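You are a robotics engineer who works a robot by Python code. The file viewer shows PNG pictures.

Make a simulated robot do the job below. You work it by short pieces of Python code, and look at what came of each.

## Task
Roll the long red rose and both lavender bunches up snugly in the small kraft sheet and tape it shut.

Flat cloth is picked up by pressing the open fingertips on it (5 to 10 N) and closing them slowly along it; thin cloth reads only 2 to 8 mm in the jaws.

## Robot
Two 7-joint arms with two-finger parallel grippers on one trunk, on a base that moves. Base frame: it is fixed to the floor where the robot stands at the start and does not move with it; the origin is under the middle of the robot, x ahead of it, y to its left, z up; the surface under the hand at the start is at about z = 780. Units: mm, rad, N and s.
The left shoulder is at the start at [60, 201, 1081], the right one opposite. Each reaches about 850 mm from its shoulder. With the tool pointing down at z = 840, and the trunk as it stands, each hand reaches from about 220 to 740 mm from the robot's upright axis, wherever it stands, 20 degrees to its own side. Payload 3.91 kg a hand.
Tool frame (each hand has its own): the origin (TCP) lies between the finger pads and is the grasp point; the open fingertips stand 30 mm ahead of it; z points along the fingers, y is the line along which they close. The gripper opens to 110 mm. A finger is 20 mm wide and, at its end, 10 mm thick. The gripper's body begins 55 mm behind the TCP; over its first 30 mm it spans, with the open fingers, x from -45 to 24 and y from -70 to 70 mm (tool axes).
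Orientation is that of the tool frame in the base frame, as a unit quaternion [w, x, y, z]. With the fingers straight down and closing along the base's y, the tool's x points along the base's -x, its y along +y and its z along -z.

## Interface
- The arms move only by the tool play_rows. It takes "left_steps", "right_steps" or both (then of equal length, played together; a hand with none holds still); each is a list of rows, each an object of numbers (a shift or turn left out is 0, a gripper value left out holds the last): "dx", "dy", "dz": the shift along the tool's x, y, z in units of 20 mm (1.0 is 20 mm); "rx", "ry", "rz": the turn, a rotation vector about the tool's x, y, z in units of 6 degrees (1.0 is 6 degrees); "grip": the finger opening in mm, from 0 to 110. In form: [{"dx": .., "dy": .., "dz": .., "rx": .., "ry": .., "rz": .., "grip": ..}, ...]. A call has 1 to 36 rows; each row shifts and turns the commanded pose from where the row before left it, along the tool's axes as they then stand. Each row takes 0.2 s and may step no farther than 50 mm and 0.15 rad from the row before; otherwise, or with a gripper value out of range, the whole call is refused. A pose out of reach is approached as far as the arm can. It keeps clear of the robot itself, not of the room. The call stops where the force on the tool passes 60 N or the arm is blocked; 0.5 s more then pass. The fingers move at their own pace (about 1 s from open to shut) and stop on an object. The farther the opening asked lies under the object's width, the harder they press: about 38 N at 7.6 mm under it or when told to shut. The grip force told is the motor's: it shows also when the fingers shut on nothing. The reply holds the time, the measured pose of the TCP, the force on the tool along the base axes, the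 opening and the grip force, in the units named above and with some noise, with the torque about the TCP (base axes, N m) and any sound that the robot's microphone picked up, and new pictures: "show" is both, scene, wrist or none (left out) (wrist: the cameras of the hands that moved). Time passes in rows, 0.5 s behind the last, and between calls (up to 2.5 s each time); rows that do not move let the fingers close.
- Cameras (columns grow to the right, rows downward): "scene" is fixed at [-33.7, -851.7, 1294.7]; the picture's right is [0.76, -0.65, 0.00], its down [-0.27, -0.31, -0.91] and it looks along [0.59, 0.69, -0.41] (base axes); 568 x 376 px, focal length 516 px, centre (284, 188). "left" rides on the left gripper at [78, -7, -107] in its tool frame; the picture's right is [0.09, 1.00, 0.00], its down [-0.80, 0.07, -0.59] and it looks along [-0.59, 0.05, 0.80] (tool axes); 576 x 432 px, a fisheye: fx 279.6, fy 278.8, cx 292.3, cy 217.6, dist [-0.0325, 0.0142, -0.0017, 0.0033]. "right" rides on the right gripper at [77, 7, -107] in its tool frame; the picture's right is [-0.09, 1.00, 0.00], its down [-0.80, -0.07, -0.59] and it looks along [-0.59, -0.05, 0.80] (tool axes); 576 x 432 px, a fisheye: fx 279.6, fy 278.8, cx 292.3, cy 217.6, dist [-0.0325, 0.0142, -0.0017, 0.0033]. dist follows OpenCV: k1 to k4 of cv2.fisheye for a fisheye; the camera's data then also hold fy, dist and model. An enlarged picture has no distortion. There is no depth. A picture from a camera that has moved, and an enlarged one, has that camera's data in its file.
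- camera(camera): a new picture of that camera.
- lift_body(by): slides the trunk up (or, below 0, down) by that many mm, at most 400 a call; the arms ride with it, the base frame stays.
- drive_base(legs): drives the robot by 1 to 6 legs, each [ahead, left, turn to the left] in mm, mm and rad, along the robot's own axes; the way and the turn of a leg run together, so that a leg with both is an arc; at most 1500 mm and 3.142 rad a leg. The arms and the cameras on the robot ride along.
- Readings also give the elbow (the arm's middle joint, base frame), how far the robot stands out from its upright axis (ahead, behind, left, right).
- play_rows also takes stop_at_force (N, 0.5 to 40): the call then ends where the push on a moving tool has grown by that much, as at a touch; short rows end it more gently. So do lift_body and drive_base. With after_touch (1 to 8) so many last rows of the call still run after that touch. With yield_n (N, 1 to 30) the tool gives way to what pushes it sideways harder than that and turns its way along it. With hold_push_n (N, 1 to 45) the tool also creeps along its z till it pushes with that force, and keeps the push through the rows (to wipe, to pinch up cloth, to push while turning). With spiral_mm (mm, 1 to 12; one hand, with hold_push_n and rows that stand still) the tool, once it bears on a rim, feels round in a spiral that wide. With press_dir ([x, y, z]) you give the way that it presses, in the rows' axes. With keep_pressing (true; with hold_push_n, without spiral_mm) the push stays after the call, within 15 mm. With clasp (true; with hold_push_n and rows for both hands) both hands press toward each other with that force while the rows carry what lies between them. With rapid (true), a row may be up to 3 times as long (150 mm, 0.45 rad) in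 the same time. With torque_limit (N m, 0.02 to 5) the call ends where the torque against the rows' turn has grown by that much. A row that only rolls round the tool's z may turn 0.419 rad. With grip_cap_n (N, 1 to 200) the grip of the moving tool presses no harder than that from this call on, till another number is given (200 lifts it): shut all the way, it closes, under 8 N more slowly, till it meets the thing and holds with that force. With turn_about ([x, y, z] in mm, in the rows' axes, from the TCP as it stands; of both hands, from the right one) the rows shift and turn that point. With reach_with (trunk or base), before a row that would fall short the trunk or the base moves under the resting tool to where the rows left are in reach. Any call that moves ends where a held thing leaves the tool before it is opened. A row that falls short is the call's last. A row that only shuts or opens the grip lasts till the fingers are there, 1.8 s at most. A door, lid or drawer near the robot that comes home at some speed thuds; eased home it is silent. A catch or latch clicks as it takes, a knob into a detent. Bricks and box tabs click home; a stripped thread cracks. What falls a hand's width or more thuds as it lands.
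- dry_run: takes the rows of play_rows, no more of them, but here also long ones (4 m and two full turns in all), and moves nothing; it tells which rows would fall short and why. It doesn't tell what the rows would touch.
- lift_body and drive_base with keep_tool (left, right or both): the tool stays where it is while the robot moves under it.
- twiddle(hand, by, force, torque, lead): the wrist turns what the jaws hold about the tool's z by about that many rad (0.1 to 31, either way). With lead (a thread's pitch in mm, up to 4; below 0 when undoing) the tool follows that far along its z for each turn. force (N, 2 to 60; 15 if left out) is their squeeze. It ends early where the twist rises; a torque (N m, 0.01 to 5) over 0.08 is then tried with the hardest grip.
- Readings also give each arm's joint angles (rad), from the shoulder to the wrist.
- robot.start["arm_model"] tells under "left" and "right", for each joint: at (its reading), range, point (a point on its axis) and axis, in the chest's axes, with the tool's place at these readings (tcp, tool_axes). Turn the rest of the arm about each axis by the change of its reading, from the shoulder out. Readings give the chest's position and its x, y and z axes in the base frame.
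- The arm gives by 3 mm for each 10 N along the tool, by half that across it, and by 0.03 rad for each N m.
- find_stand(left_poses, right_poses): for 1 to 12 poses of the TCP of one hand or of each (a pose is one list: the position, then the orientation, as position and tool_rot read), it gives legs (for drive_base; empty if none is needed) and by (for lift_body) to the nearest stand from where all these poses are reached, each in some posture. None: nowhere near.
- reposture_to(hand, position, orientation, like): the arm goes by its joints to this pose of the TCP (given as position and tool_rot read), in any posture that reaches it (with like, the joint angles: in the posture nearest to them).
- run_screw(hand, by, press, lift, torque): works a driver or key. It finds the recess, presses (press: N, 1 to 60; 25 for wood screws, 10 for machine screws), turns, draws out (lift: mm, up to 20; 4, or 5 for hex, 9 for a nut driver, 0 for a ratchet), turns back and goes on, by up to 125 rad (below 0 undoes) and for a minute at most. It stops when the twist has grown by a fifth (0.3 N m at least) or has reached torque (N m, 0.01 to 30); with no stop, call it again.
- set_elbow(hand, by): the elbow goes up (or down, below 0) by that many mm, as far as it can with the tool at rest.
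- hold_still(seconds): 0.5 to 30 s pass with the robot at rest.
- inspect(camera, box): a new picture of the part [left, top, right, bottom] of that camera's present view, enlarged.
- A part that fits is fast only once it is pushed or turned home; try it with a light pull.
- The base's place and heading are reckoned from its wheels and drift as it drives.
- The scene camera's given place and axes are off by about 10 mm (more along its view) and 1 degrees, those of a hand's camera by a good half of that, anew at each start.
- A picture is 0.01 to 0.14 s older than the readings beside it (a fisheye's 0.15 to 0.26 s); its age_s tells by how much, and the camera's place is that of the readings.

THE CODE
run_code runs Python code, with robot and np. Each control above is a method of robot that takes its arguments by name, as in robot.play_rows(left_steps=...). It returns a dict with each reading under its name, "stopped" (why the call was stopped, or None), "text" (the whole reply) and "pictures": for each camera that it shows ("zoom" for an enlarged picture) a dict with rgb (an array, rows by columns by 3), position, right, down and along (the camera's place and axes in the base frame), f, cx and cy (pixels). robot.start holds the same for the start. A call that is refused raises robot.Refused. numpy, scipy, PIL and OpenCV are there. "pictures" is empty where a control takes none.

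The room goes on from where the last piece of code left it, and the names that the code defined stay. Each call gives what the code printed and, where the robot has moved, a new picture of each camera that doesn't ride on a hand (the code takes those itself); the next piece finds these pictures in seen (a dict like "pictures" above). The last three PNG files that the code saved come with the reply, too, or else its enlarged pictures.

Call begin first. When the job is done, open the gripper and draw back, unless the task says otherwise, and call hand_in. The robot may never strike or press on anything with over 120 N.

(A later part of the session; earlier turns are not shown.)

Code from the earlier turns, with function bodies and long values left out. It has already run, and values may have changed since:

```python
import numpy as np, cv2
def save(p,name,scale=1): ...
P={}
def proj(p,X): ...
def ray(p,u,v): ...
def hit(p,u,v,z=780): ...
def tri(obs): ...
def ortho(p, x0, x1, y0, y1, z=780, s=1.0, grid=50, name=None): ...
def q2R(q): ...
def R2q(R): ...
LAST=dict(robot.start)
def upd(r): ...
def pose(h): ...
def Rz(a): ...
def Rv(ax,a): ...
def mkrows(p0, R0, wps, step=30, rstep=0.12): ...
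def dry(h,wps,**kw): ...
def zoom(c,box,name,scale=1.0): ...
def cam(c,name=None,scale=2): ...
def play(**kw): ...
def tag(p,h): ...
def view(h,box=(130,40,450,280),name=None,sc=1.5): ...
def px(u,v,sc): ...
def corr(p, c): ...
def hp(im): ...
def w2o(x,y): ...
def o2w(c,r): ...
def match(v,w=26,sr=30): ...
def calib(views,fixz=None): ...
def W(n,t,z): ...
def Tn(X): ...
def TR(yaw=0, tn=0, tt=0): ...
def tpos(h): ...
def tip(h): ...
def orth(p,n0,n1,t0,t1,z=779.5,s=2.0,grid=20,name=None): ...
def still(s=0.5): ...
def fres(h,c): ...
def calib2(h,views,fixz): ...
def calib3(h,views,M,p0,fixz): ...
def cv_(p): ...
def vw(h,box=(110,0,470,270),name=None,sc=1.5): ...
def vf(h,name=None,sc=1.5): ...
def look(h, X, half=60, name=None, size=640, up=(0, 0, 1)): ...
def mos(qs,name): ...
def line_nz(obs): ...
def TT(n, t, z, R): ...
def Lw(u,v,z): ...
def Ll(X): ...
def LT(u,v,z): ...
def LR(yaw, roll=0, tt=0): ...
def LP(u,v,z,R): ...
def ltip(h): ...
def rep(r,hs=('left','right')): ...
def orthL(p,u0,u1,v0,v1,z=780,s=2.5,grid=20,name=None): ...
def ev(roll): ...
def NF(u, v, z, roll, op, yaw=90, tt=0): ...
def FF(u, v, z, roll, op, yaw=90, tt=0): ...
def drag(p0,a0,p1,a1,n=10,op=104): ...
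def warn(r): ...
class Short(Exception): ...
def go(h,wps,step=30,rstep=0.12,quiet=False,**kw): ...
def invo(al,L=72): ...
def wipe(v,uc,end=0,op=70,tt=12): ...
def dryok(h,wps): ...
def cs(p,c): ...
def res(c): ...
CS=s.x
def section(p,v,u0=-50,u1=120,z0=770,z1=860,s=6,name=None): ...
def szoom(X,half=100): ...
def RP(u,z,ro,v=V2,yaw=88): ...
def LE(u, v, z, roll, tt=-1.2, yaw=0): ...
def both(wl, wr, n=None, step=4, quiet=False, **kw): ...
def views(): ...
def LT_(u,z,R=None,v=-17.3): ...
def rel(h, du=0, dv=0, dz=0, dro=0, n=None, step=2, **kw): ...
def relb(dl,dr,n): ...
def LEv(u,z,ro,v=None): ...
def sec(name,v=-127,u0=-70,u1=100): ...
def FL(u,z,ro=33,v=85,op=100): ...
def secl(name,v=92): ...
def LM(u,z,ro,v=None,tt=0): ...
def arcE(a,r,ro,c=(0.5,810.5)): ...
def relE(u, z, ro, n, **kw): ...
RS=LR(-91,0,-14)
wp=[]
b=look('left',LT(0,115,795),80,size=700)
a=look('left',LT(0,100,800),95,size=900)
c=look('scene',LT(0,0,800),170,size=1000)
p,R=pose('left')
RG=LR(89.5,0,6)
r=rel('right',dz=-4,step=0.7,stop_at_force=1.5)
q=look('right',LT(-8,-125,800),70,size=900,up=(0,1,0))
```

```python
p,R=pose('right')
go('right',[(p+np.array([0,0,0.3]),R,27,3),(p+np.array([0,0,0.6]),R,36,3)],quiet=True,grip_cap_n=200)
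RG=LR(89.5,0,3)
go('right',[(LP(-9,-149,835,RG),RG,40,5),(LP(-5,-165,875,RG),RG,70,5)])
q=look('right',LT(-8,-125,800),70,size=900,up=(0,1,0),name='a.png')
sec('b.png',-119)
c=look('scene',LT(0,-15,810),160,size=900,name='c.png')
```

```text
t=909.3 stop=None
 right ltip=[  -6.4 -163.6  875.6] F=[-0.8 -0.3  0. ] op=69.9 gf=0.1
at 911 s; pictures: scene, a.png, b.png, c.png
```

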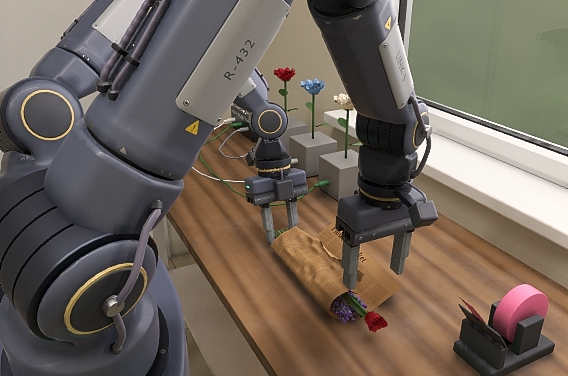

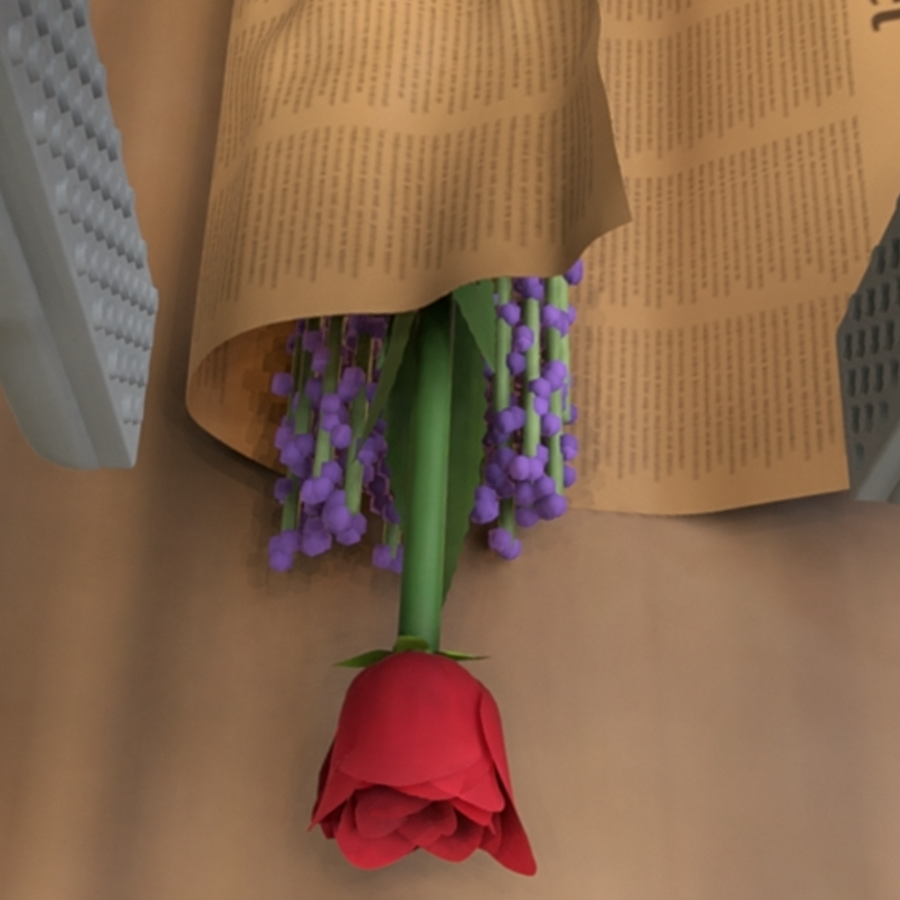

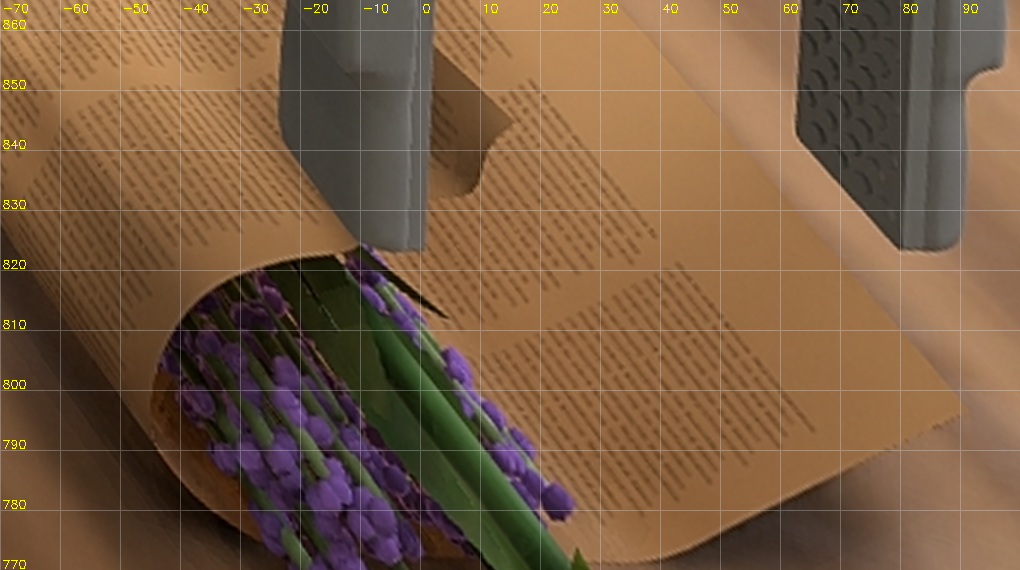

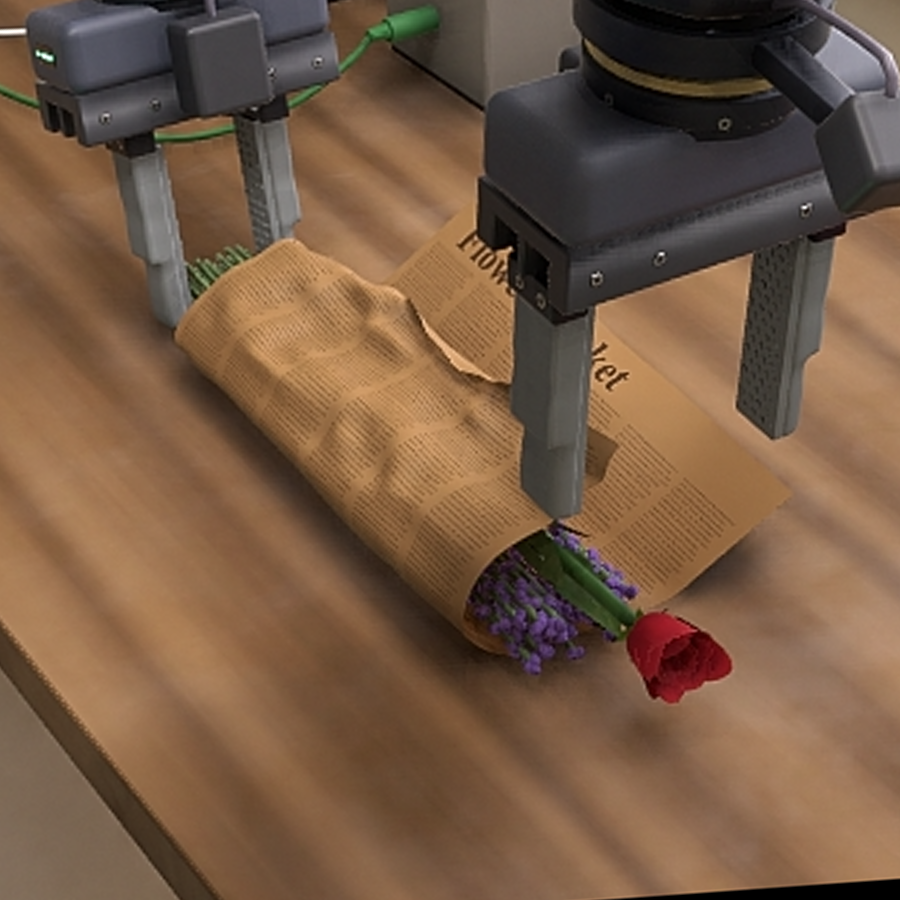

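```python
rel('left',dz=0.8)
s=szoom((150,120,800),200); save(s,'a.png')
def RW(u,z,ro,v=-15): return LE(u,v,z,ro,tt=0,yaw=180)
Ra=LR(135,10)
wp=[(LP(30,-130,900,Ra),Ra,90,8),(*RW(55,880,28,-60),90,8),(*RW(50,835,30,-15),90,5)]
print(dryok('right',wp)); print(LAST['right_joint angles'])
```

```text
True
[-0.312, 0.682, -0.148, 1.864, -0.312, 0.674, -1.094]
at 913 s; pictures: scene, a.png
```

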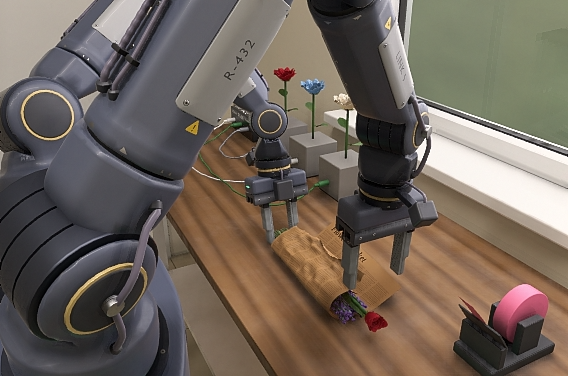

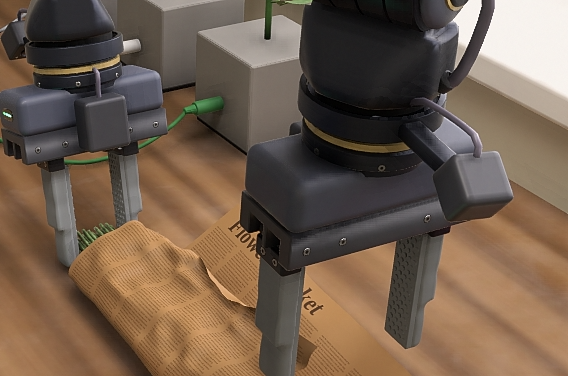

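```python
print(Ll(hit(cs(P['scene'],CS),339,202,780)).round(0))
go('right',wp); print(LAST['right_joint angles'])
a=look('right',LT(0,-15,800),150,size=1000,name='a.png')
sec('b.png',-128)
```

```text
[179. 218. 780.]
t=920.5 stop=None
 right ltip=[ 42.3 -17.4 841.5] F=[-1.7  0.1  1. ] op=89.9 gf=0.0
[-0.227, 1.379, 0.326, 0.829, -0.396, 1.588, -2.505]
at 922 s; pictures: scene, a.png, b.png
```

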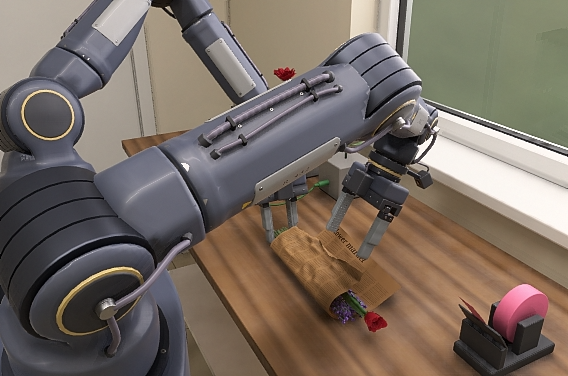

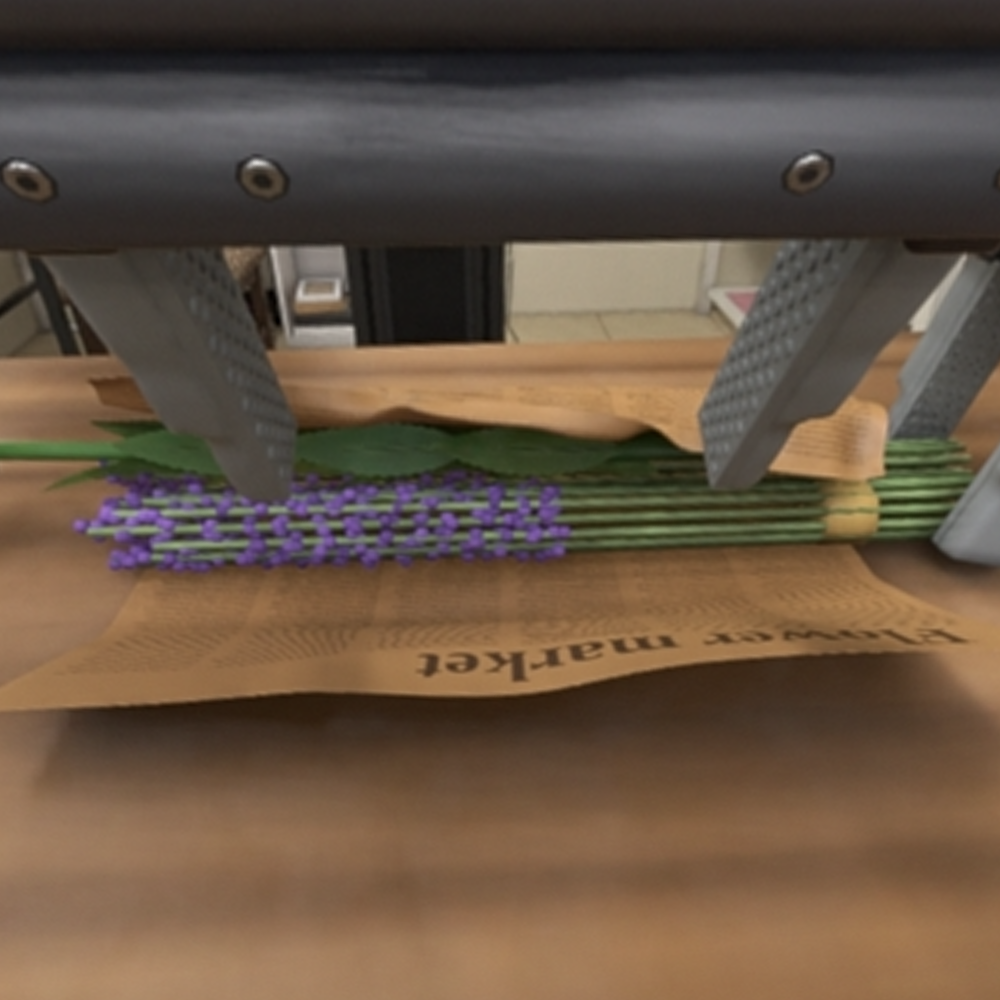

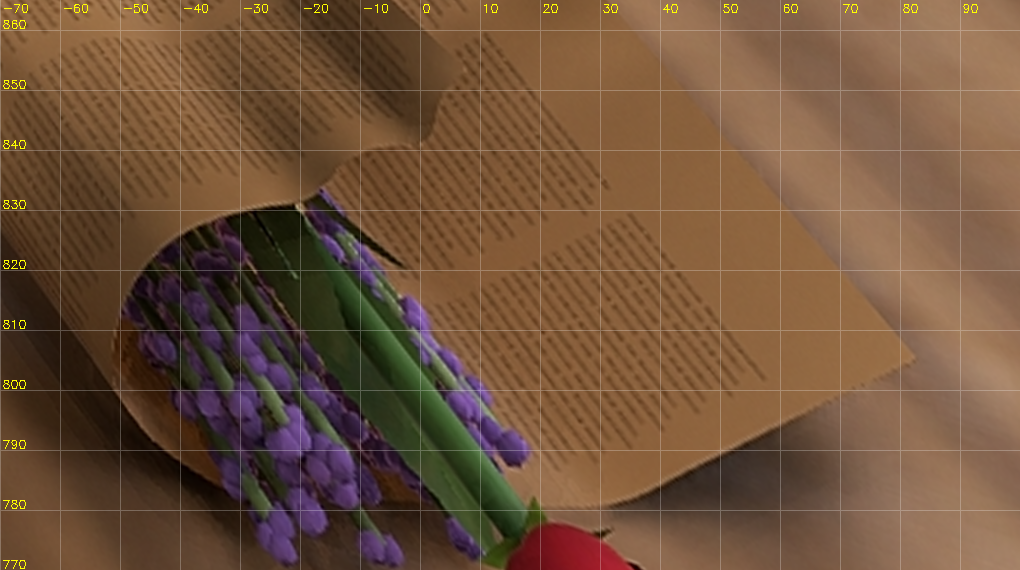

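```python
go('right',[(*RW(40,790,30,-15),90,10)],quiet=True); rep(still(0.6),('right',))
r=rel('right',dz=-11,step=1,stop_at_force=3.5); print(r['stopped']); rep(still(0.5),('right',))
rel('right',dz=-0.8); rep(still(0.5),('right',))
rel('right',du=12,dv=4,step=1.5); rep(still(0.5))
sec('a.png',-124)
a=look('right',LT(0,-15,800),150,size=1000,name='b.png')
```

```text
t=927.5 stop=None
 right ltip=[ 29.7 -16.3 793.2] F=[-0.  -0.   0.3] op=89.9 gf=0.1
stopped in row 10 (right hand): the force on the tool changed by as much as was asked; the commanded pose now lies on the row's line, as far along as the tool got
t=930.5 stop=None
 right ltip=[ 29.9 -14.1 785.9] F=[ 0.1 -0.4  0.3] op=89.9 gf=0.1
t=931.4 stop=None
 right ltip=[ 30.3 -14.3 785.6] F=[-0.5  0.   1.2] op=89.9 gf=0.1
t=934.2 stop=None
 left ltip=[ -9.  126.9 784.6] F=[0.1 0.7 0.4] op=38.0 gf=22.3
 right ltip=[ 42.9 -11.8 784.7] F=[-1.3 -1.   3.1] op=89.9 gf=0.0
at 935 s; pictures: scene, a.png, b.png
```

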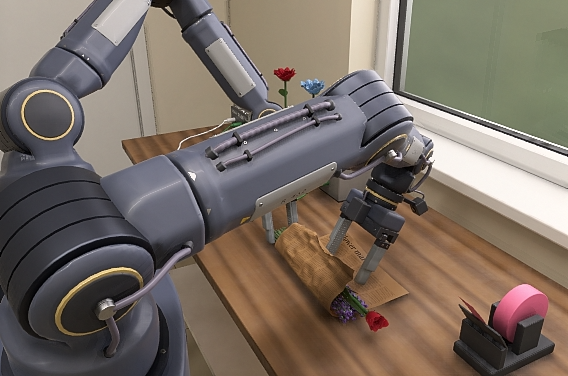

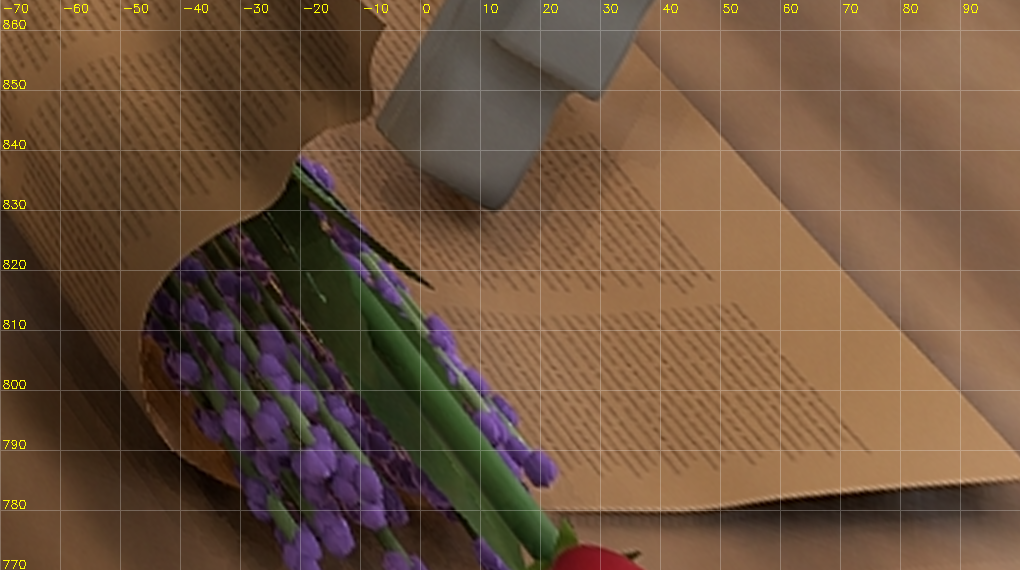

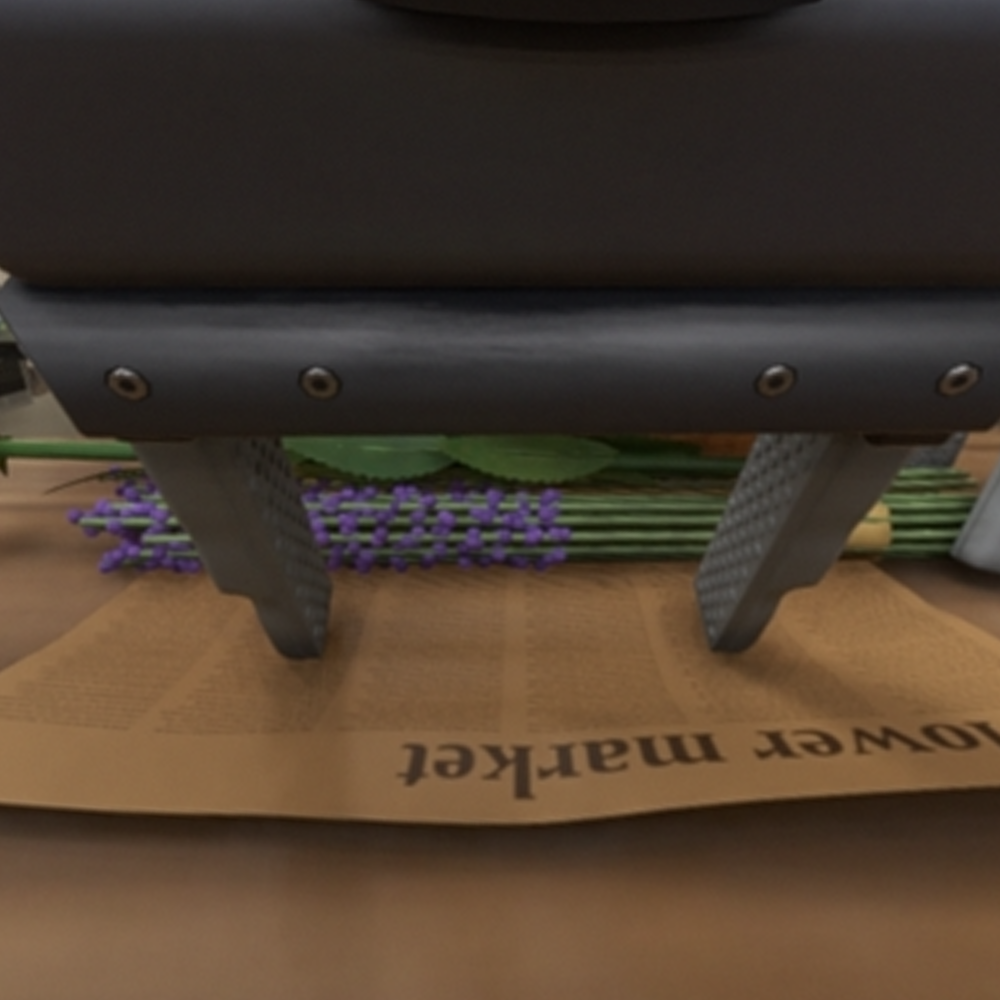

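```python
rel('right',du=10,dv=3,dz=0.3,step=1.5); rep(still(0.5))
section(szoom((25,-120,810),110),-120,u0=-60,u1=130,z0=770,z1=875,s=5.5,name='a.png')
rel('right',dz=30,step=5)
section(szoom((25,-120,810),110),-120,u0=-60,u1=130,z0=770,z1=875,s=5.5,name='b.png')
a=look('right',LT(0,-15,810),150,size=1000,name='c.png')
```

```text
t=939.0 stop=None
 left ltip=[ -9.  126.9 784.6] F=[0.1 0.4 0.2] op=38.2 gf=22.0
 right ltip=[ 52.3  -7.  786.5] F=[-0.9 -0.2  2.1] op=89.9 gf=0.1
at 942 s; pictures: scene, a.png, b.png, c.png
```

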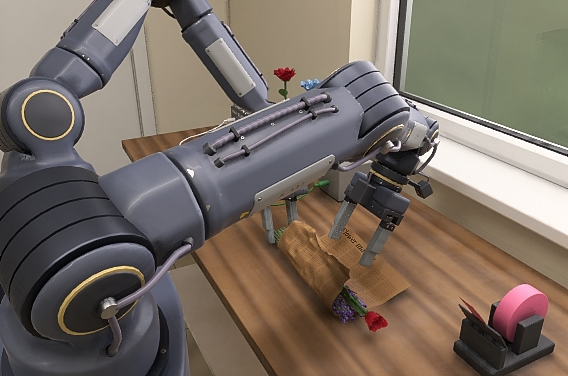

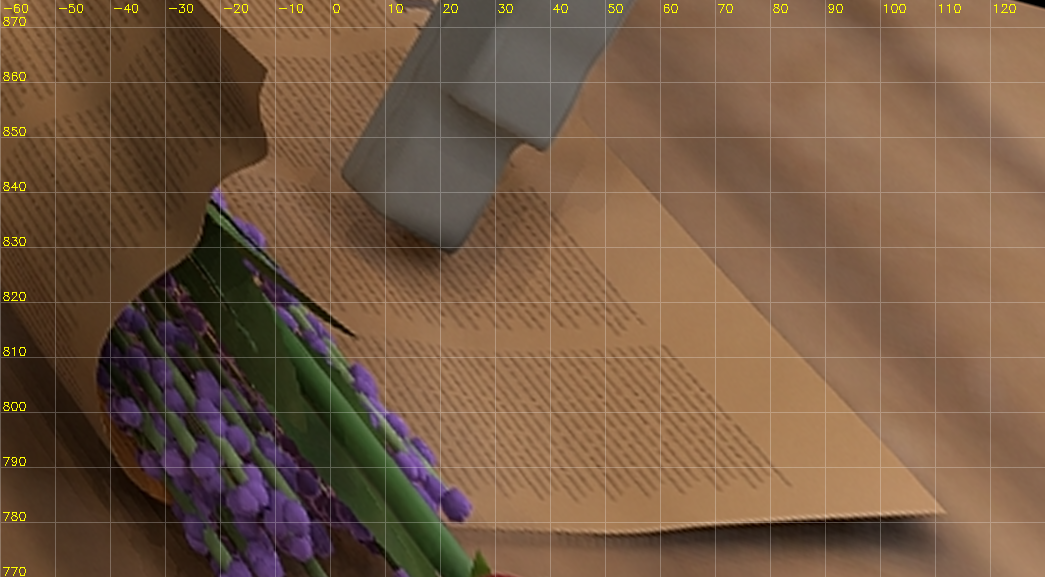

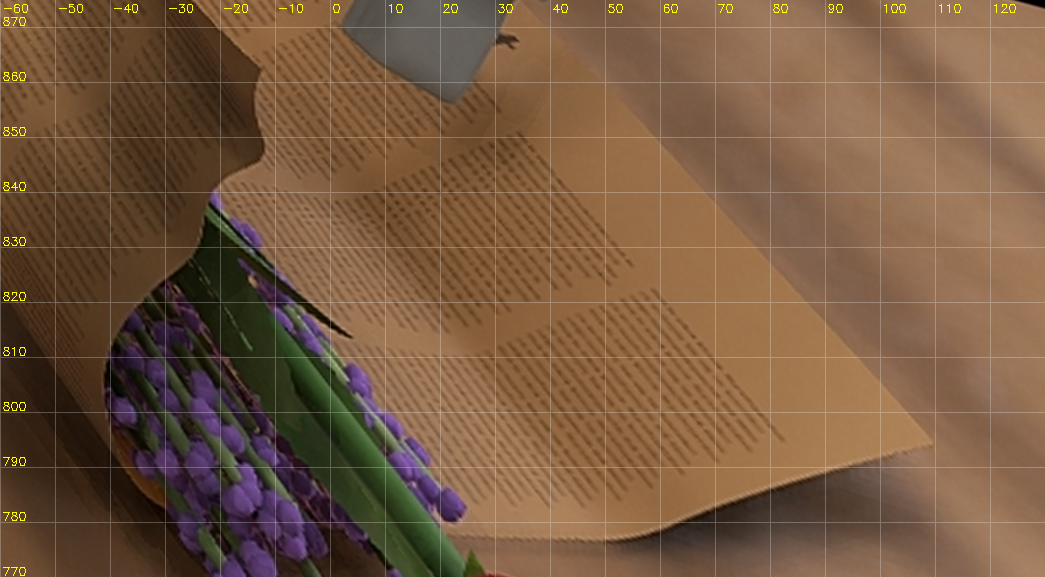

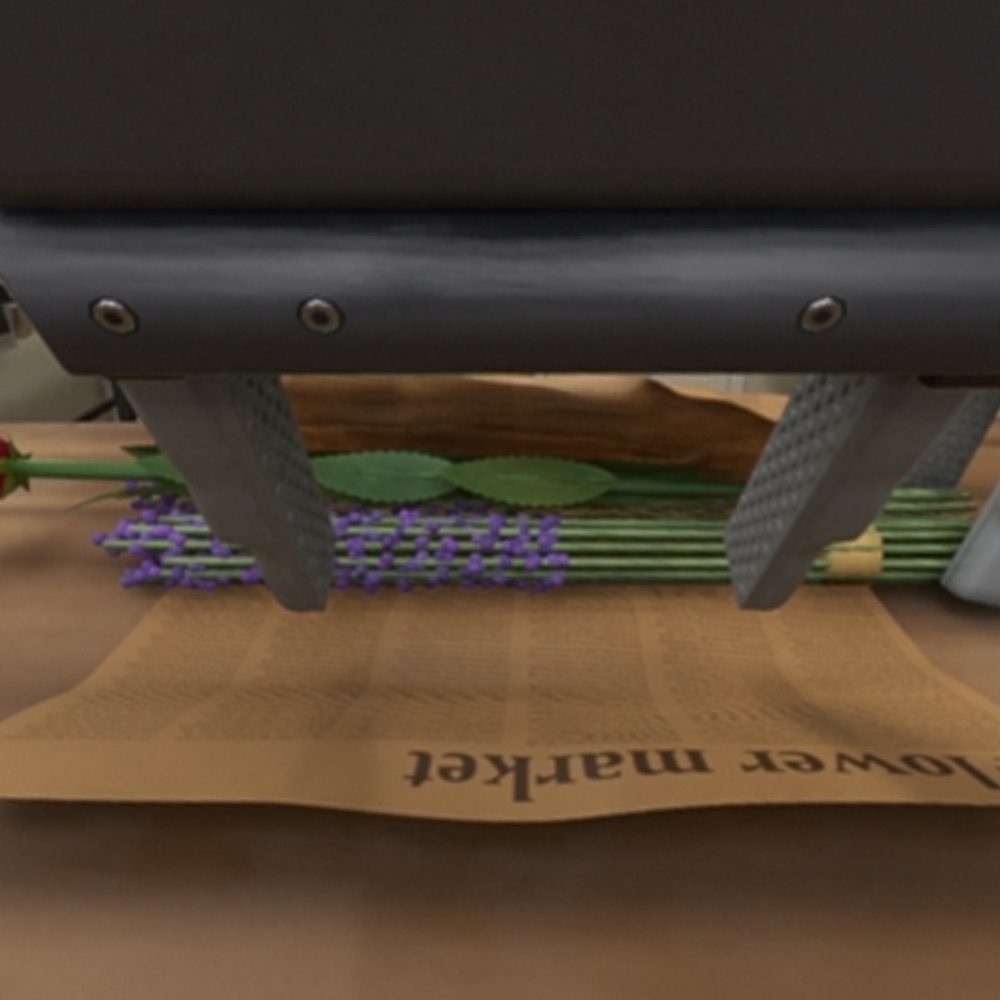

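```python
go('right',[(*RW(42,792,30,-18),90,5),(*RW(33.5,783,30,-18),90,8)],quiet=True); rep(still(0.5),('right',))
p,R=pose('left')
go('left',[(p+np.array([0,0,0.3]),R,44,3),(p+np.array([0,0,0.6]),R,56,3)],quiet=True,grip_cap_n=200)
def sec(name,v=-123,u0=-60,u1=120): return section(szoom((25,v,810),110),v,u0=u0,u1=u1,z0=770,z1=870,s=5.8,name=name)
sec('a.png')
Rb=LR(-45,0,-10); VL=-18; OPL=90
wp=[(LP(-9,135,830,RS),RS,56,5),(LP(-20,135,885,RS),RS,70,4),(LP(-40,100,895,Rb),Rb,OPL,8),(*LM(-65,880,-25,30),OPL,8),(*LM(-70,835,-42),OPL,8),(*LM(-58,806,-45),OPL,6)]
print(dryok('left',wp[:5]))
go('left',wp); print(LAST['left_joint angles'])
sec('b.png')
a=look('left',LT(-10,-17,815),150,size=700); b=look('right',LT(0,-17,810),150,size=700); mos([a,b],'c.png')
```

```text
t=946.9 stop=None
 right ltip=[ 23.7 -19.4 787.8] F=[-0.2  0.   0.2] op=89.9 gf=0.1
True
t=958.5 stop=None
 left ltip=[-58.5 -16.9 805.8] F=[ 1.  -0.2 -0.3] op=90.4 gf=0.0
[-1.475, 1.501, -0.747, 2.323, 0.166, -0.545, 1.059]
at 959 s; pictures: scene, a.png, b.png, c.png
```

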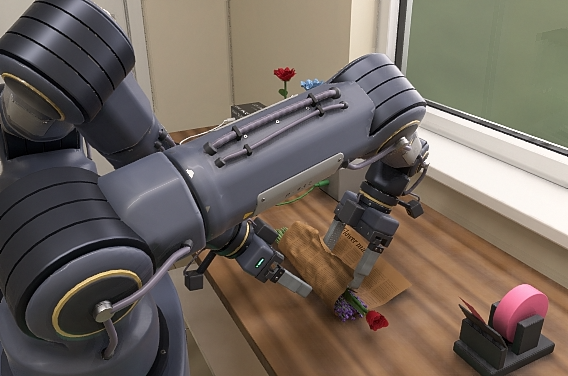

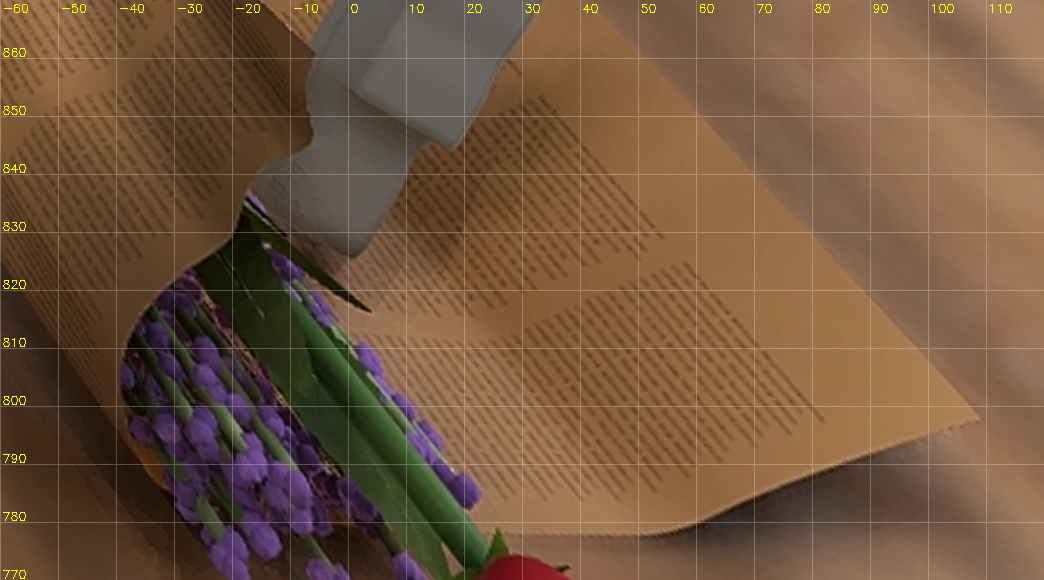

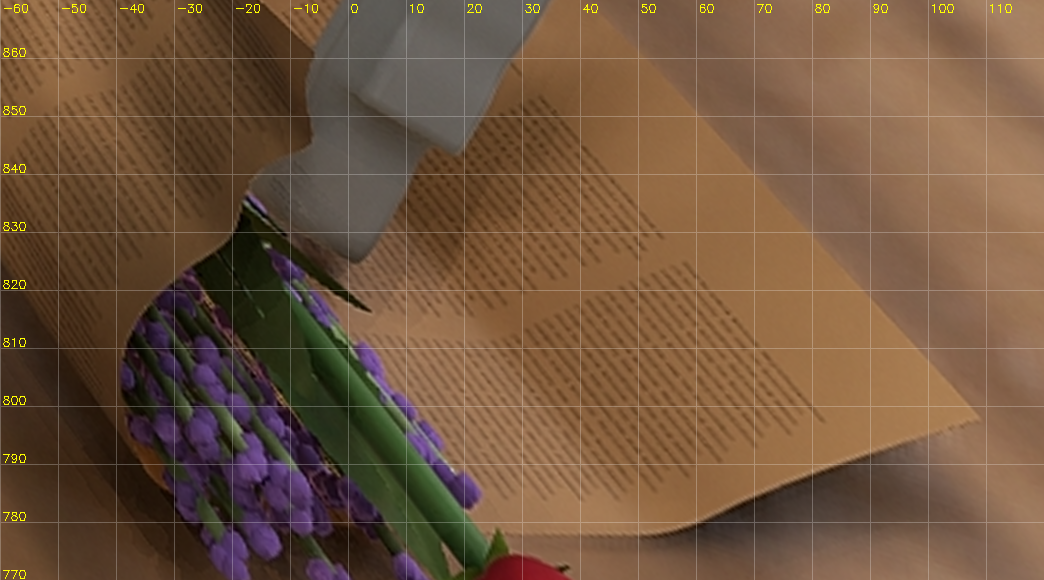

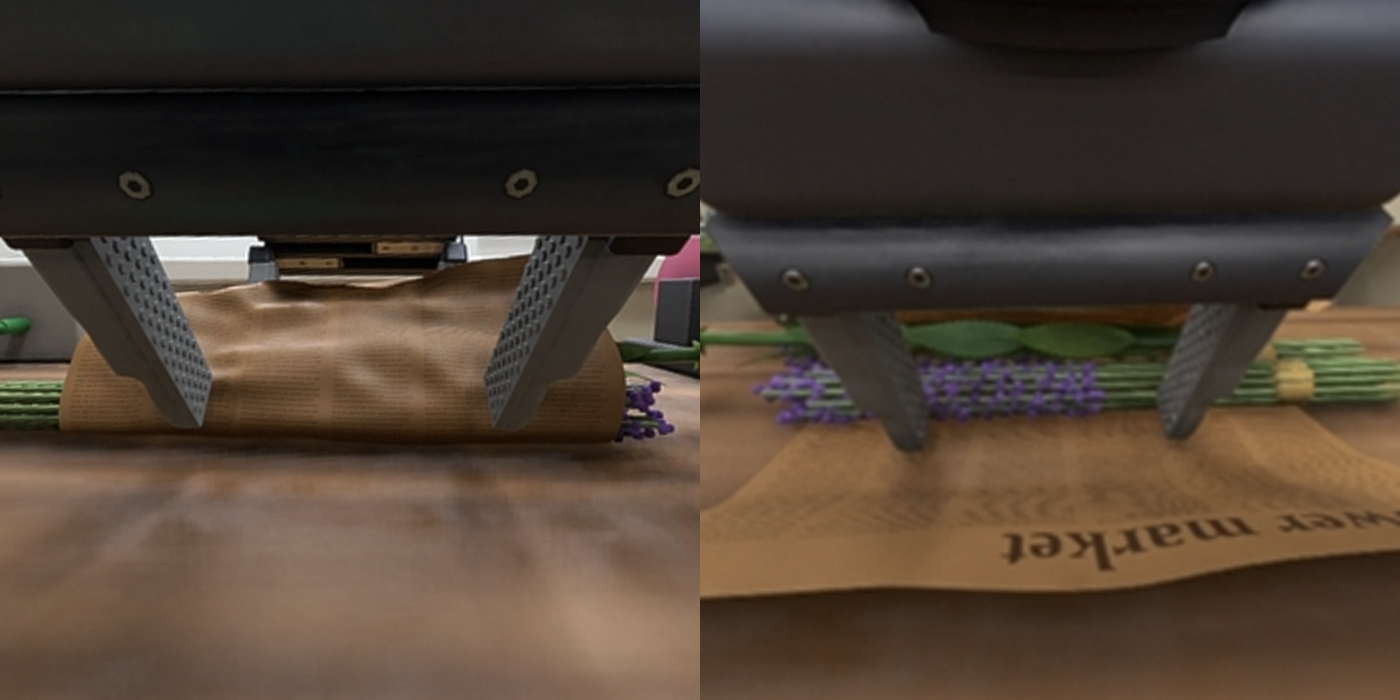

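```python
go('right',[(*RW(45,800,30,-18),90,4),(*RW(70,860,28,-18),90,6)],quiet=True)
go('left',[(*LM(-47,801,-45),None,5),(*LM(-33,803,-45),None,8)],quiet=True); rep(still(0.5))
sec('a.png')
a=look('left',LT(-10,-17,815),150,size=700); b=look('right',LT(10,-17,820),150,size=700); mos([a,b],'b.png')
c=look('scene',LT(0,-15,810),150,size=900,name='c.png')
```

```text
t=964.5 stop=None
 left ltip=[-31.6 -19.2 802.1] F=[-0.3 -0.1  0.2] op=90.4 gf=0.1
 right ltip=[ 61.4 -18.2 863.6] F=[0.1 0.5 0. ] op=89.9 gf=0.0
at 964 s; pictures: scene, a.png, b.png, c.png
```

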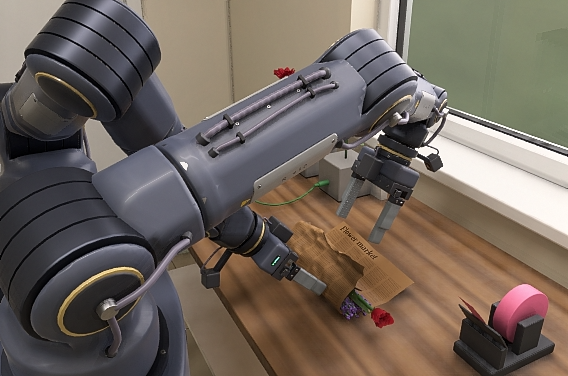

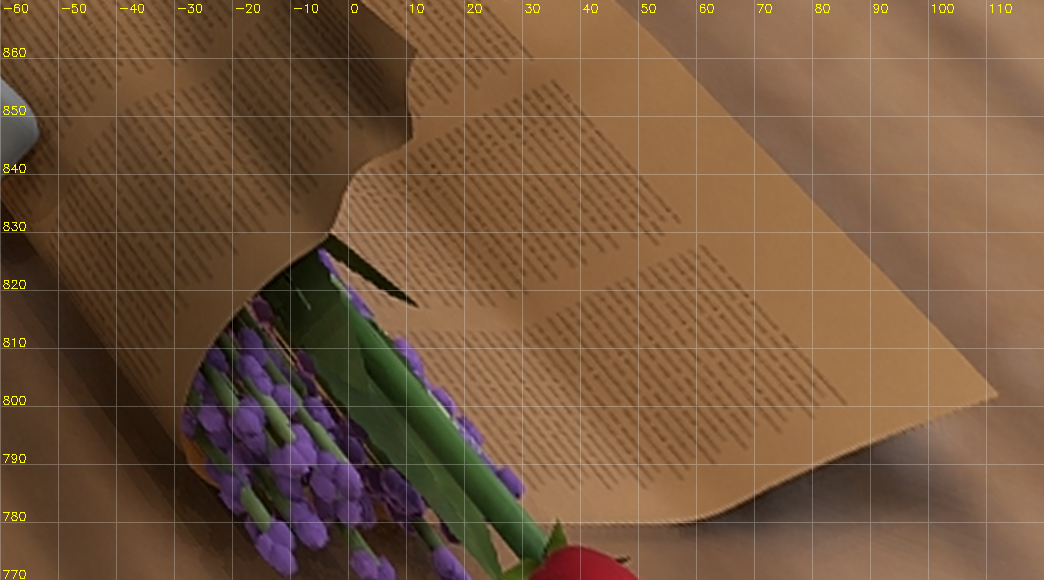

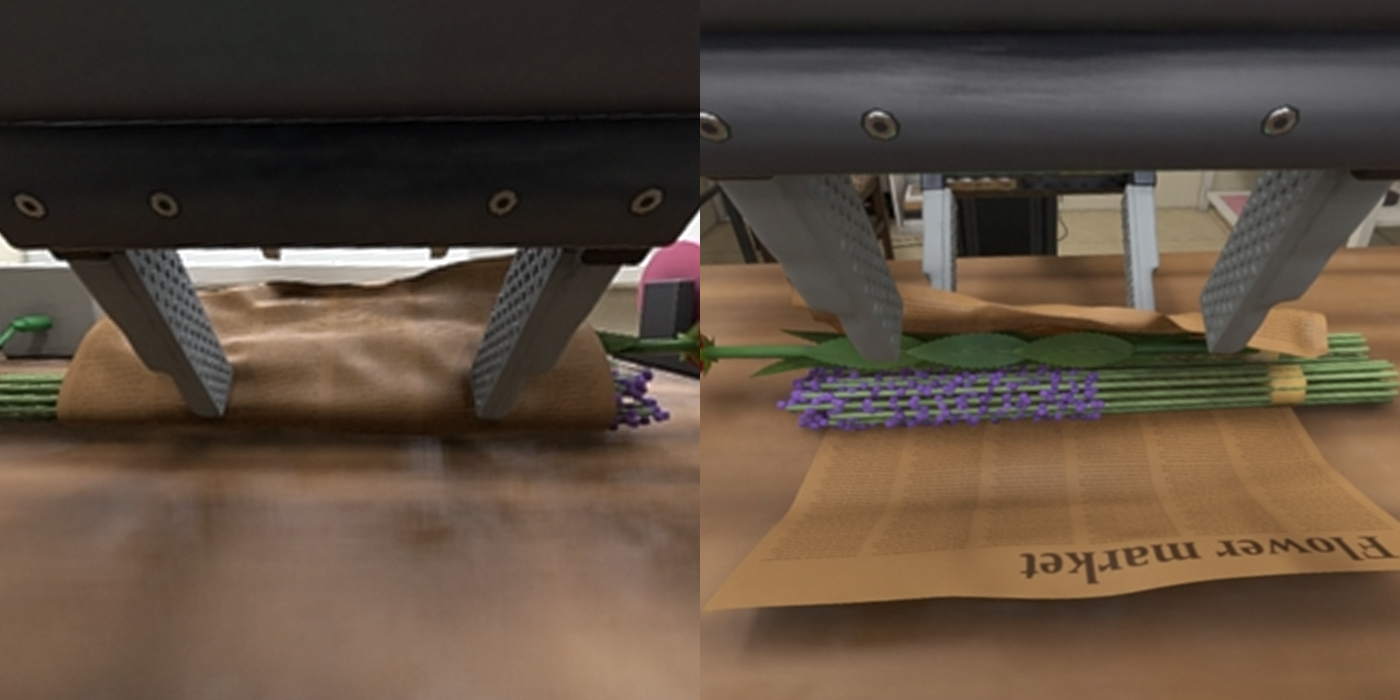

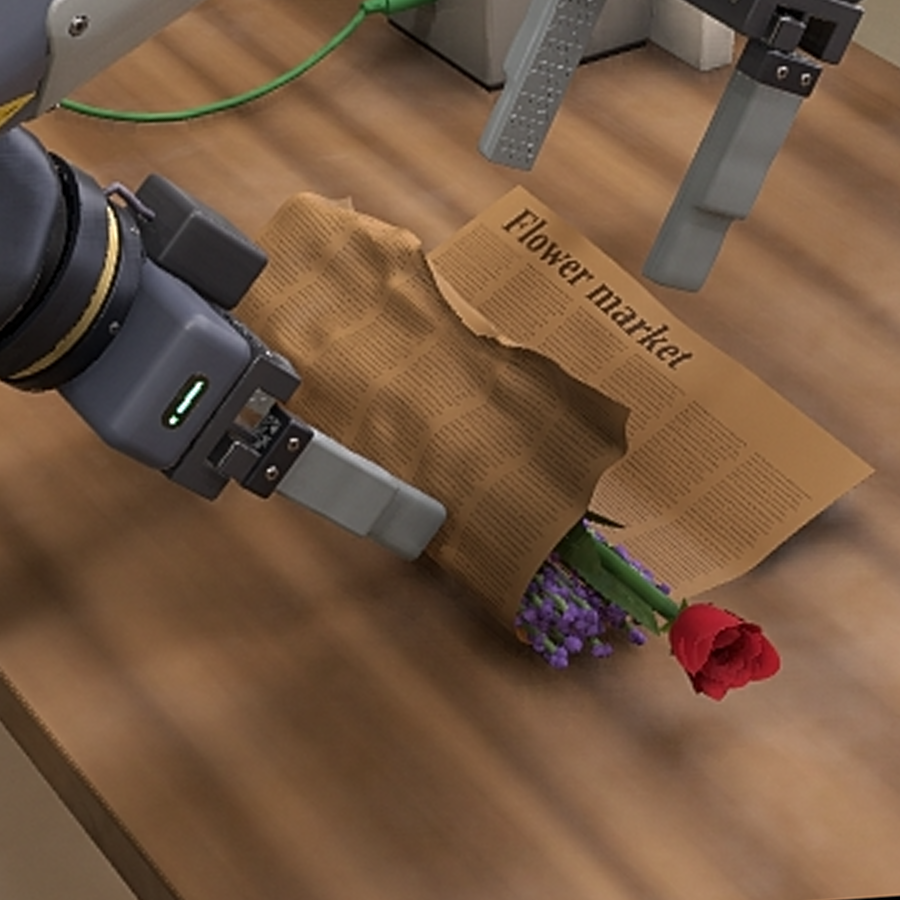

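```python
VR=-20; OPR=110
def RW(u,z,ro=30,v=None): return LE(u,VR if v is None else v,z,ro,tt=0,yaw=181.5)
wp=[(*RW(20,885,25),OPR,5),(*RW(-2,872,25),OPR,4),(*RW(0,852,27),OPR,6)]
print(dryok('right',wp)); go('right',wp,quiet=True); rep(still(0.5)); sec('a.png')
wp=[(*RW(16,844,30),OPR,7),(*RW(27,832,30),OPR,7),(*RW(31,820,30),OPR,6)]
go('right',wp,quiet=True); rep(still(0.5)); sec('b.png')
b=look('right',LT(10,-17,810),150,size=700); c=look('scene',LT(0,-15,810),150,size=700); mos([b,c],'c.png')
```

```text
True
t=968.9 stop=None
 left ltip=[-31.7 -19.2 802.1] F=[-0.5  0.1 -0.1] op=90.4 gf=0.1
 right ltip=[ -8.8 -19.4 857.2] F=[-0.   0.2  0.3] op=109.8 gf=0.0
t=973.8 stop=None
 left ltip=[-31.5 -19.2 802.2] F=[-0.2 -0.6  0.2] op=90.4 gf=0.1
 right ltip=[ 21.8 -18.8 824.6] F=[-0.3  0.5  0.2] op=109.8 gf=0.0
at 974 s; pictures: scene, a.png, b.png, c.png
```

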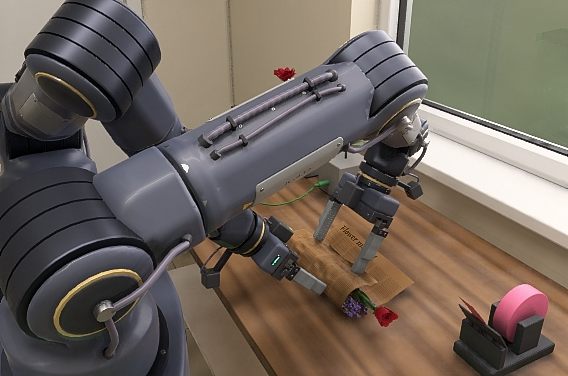

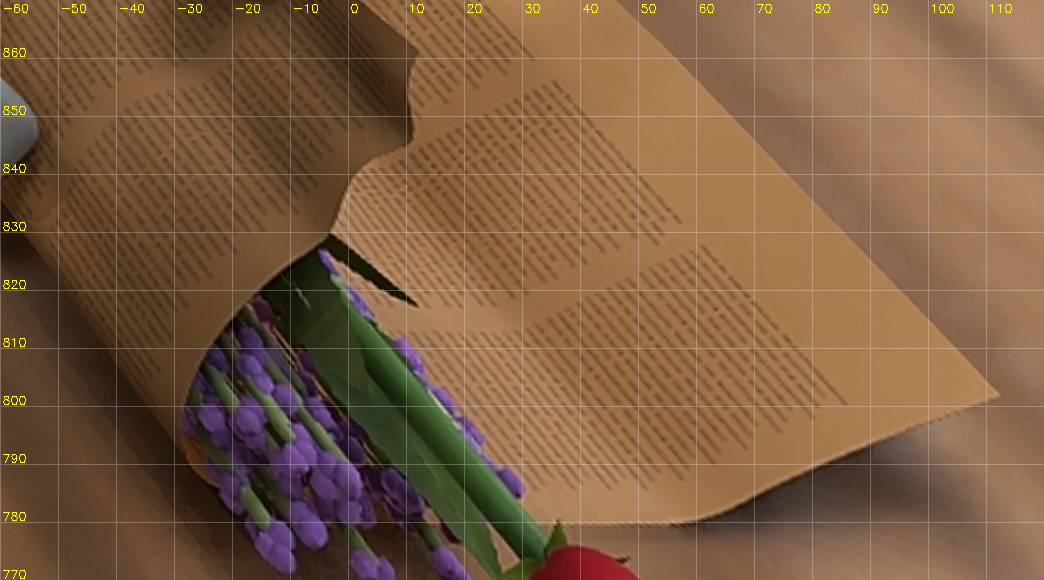

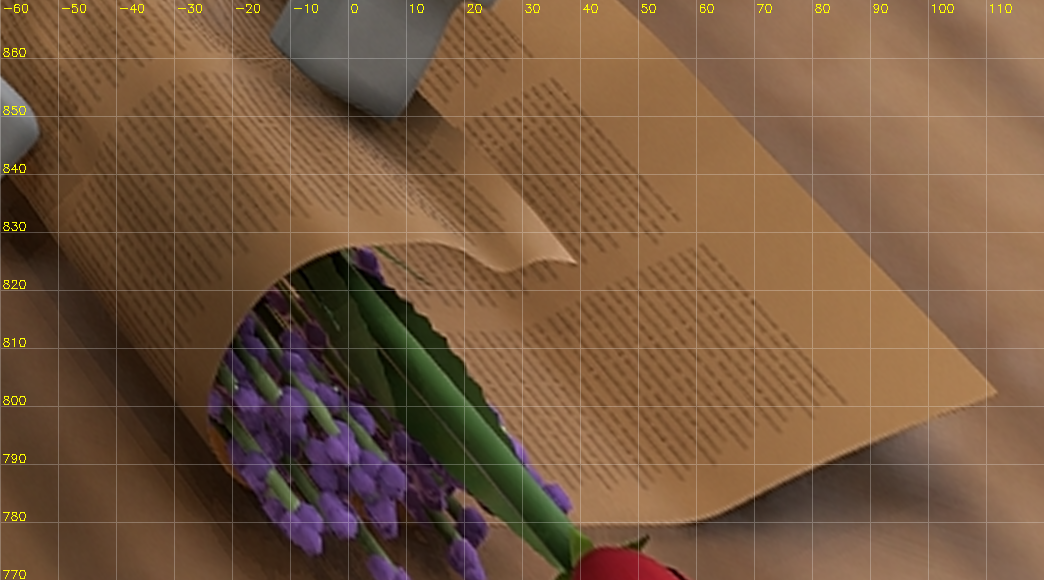

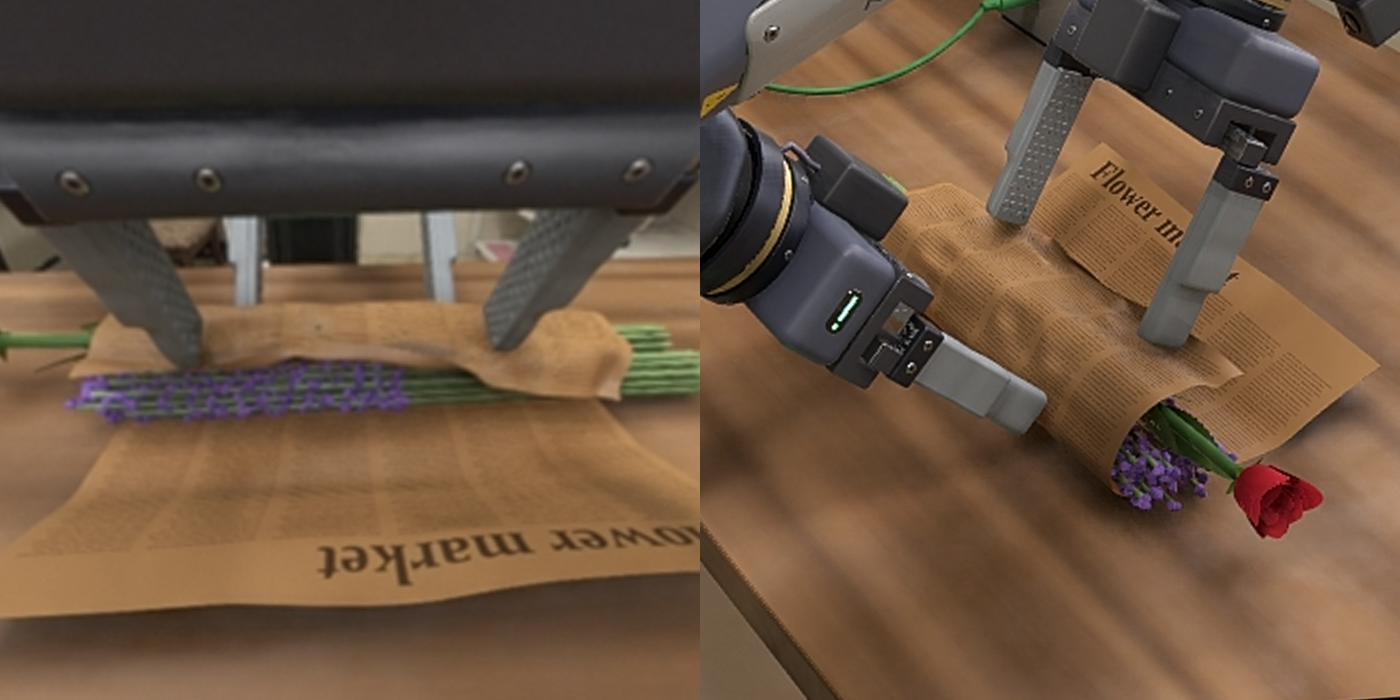

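```python
def two(l,r_,n):
    return both((*LM(*l),None),(*RW(*r_),None),n=n,quiet=True)
two((-28,802.5,-45),(36,809,30),6); rep(still(0.4)); sec('a.png')
two((-27,802.5,-45),(40.5,799,30),6); rep(still(0.4)); sec('b.png')
b=look('right',LT(15,-17,800),140,size=700); c=look('scene',LT(0,-15,810),150,size=700); mos([b,c],'c.png')
```

```text
Traceback (most recent call last):
  File "code156", line 3, in <module>
    two((-28,802.5,-45),(36,809,30),6); rep(still(0.4)); sec('a.png')
                                            ~~~~~^^^^^
  File "code14", line 22, in still
    def still(s=0.5): return upd(robot.hold_still(seconds=s))
                                 ~~~~~~~~~~~~~~~~^^^^^^^^^^^
Refused: 0.4 is not a number from 0.5 to 30
at 975 s; pictures: scene
```

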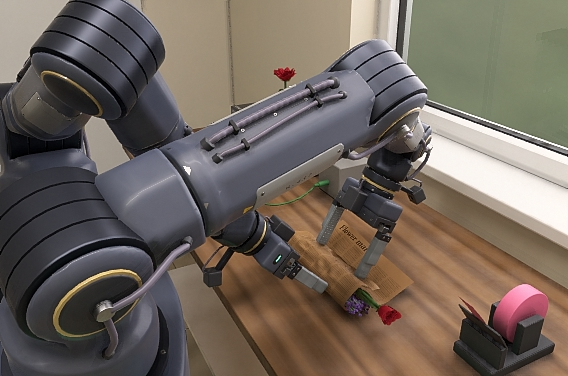

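```python
rep(still(0.5)); sec('a.png')
b=look('right',LT(15,-17,800),140,size=700); c=look('scene',LT(0,-15,810),150,size=700); mos([b,c],'c.png')
```

```text
t=975.7 stop=None
 left ltip=[-29.8 -16.4 802.2] F=[-0.   0.2 -0.1] op=90.4 gf=0.0
 right ltip=[ 28.2 -20.6 815.4] F=[-0.2  0.2  0.5] op=109.8 gf=0.0
at 976 s; pictures: scene, a.png, c.png
```

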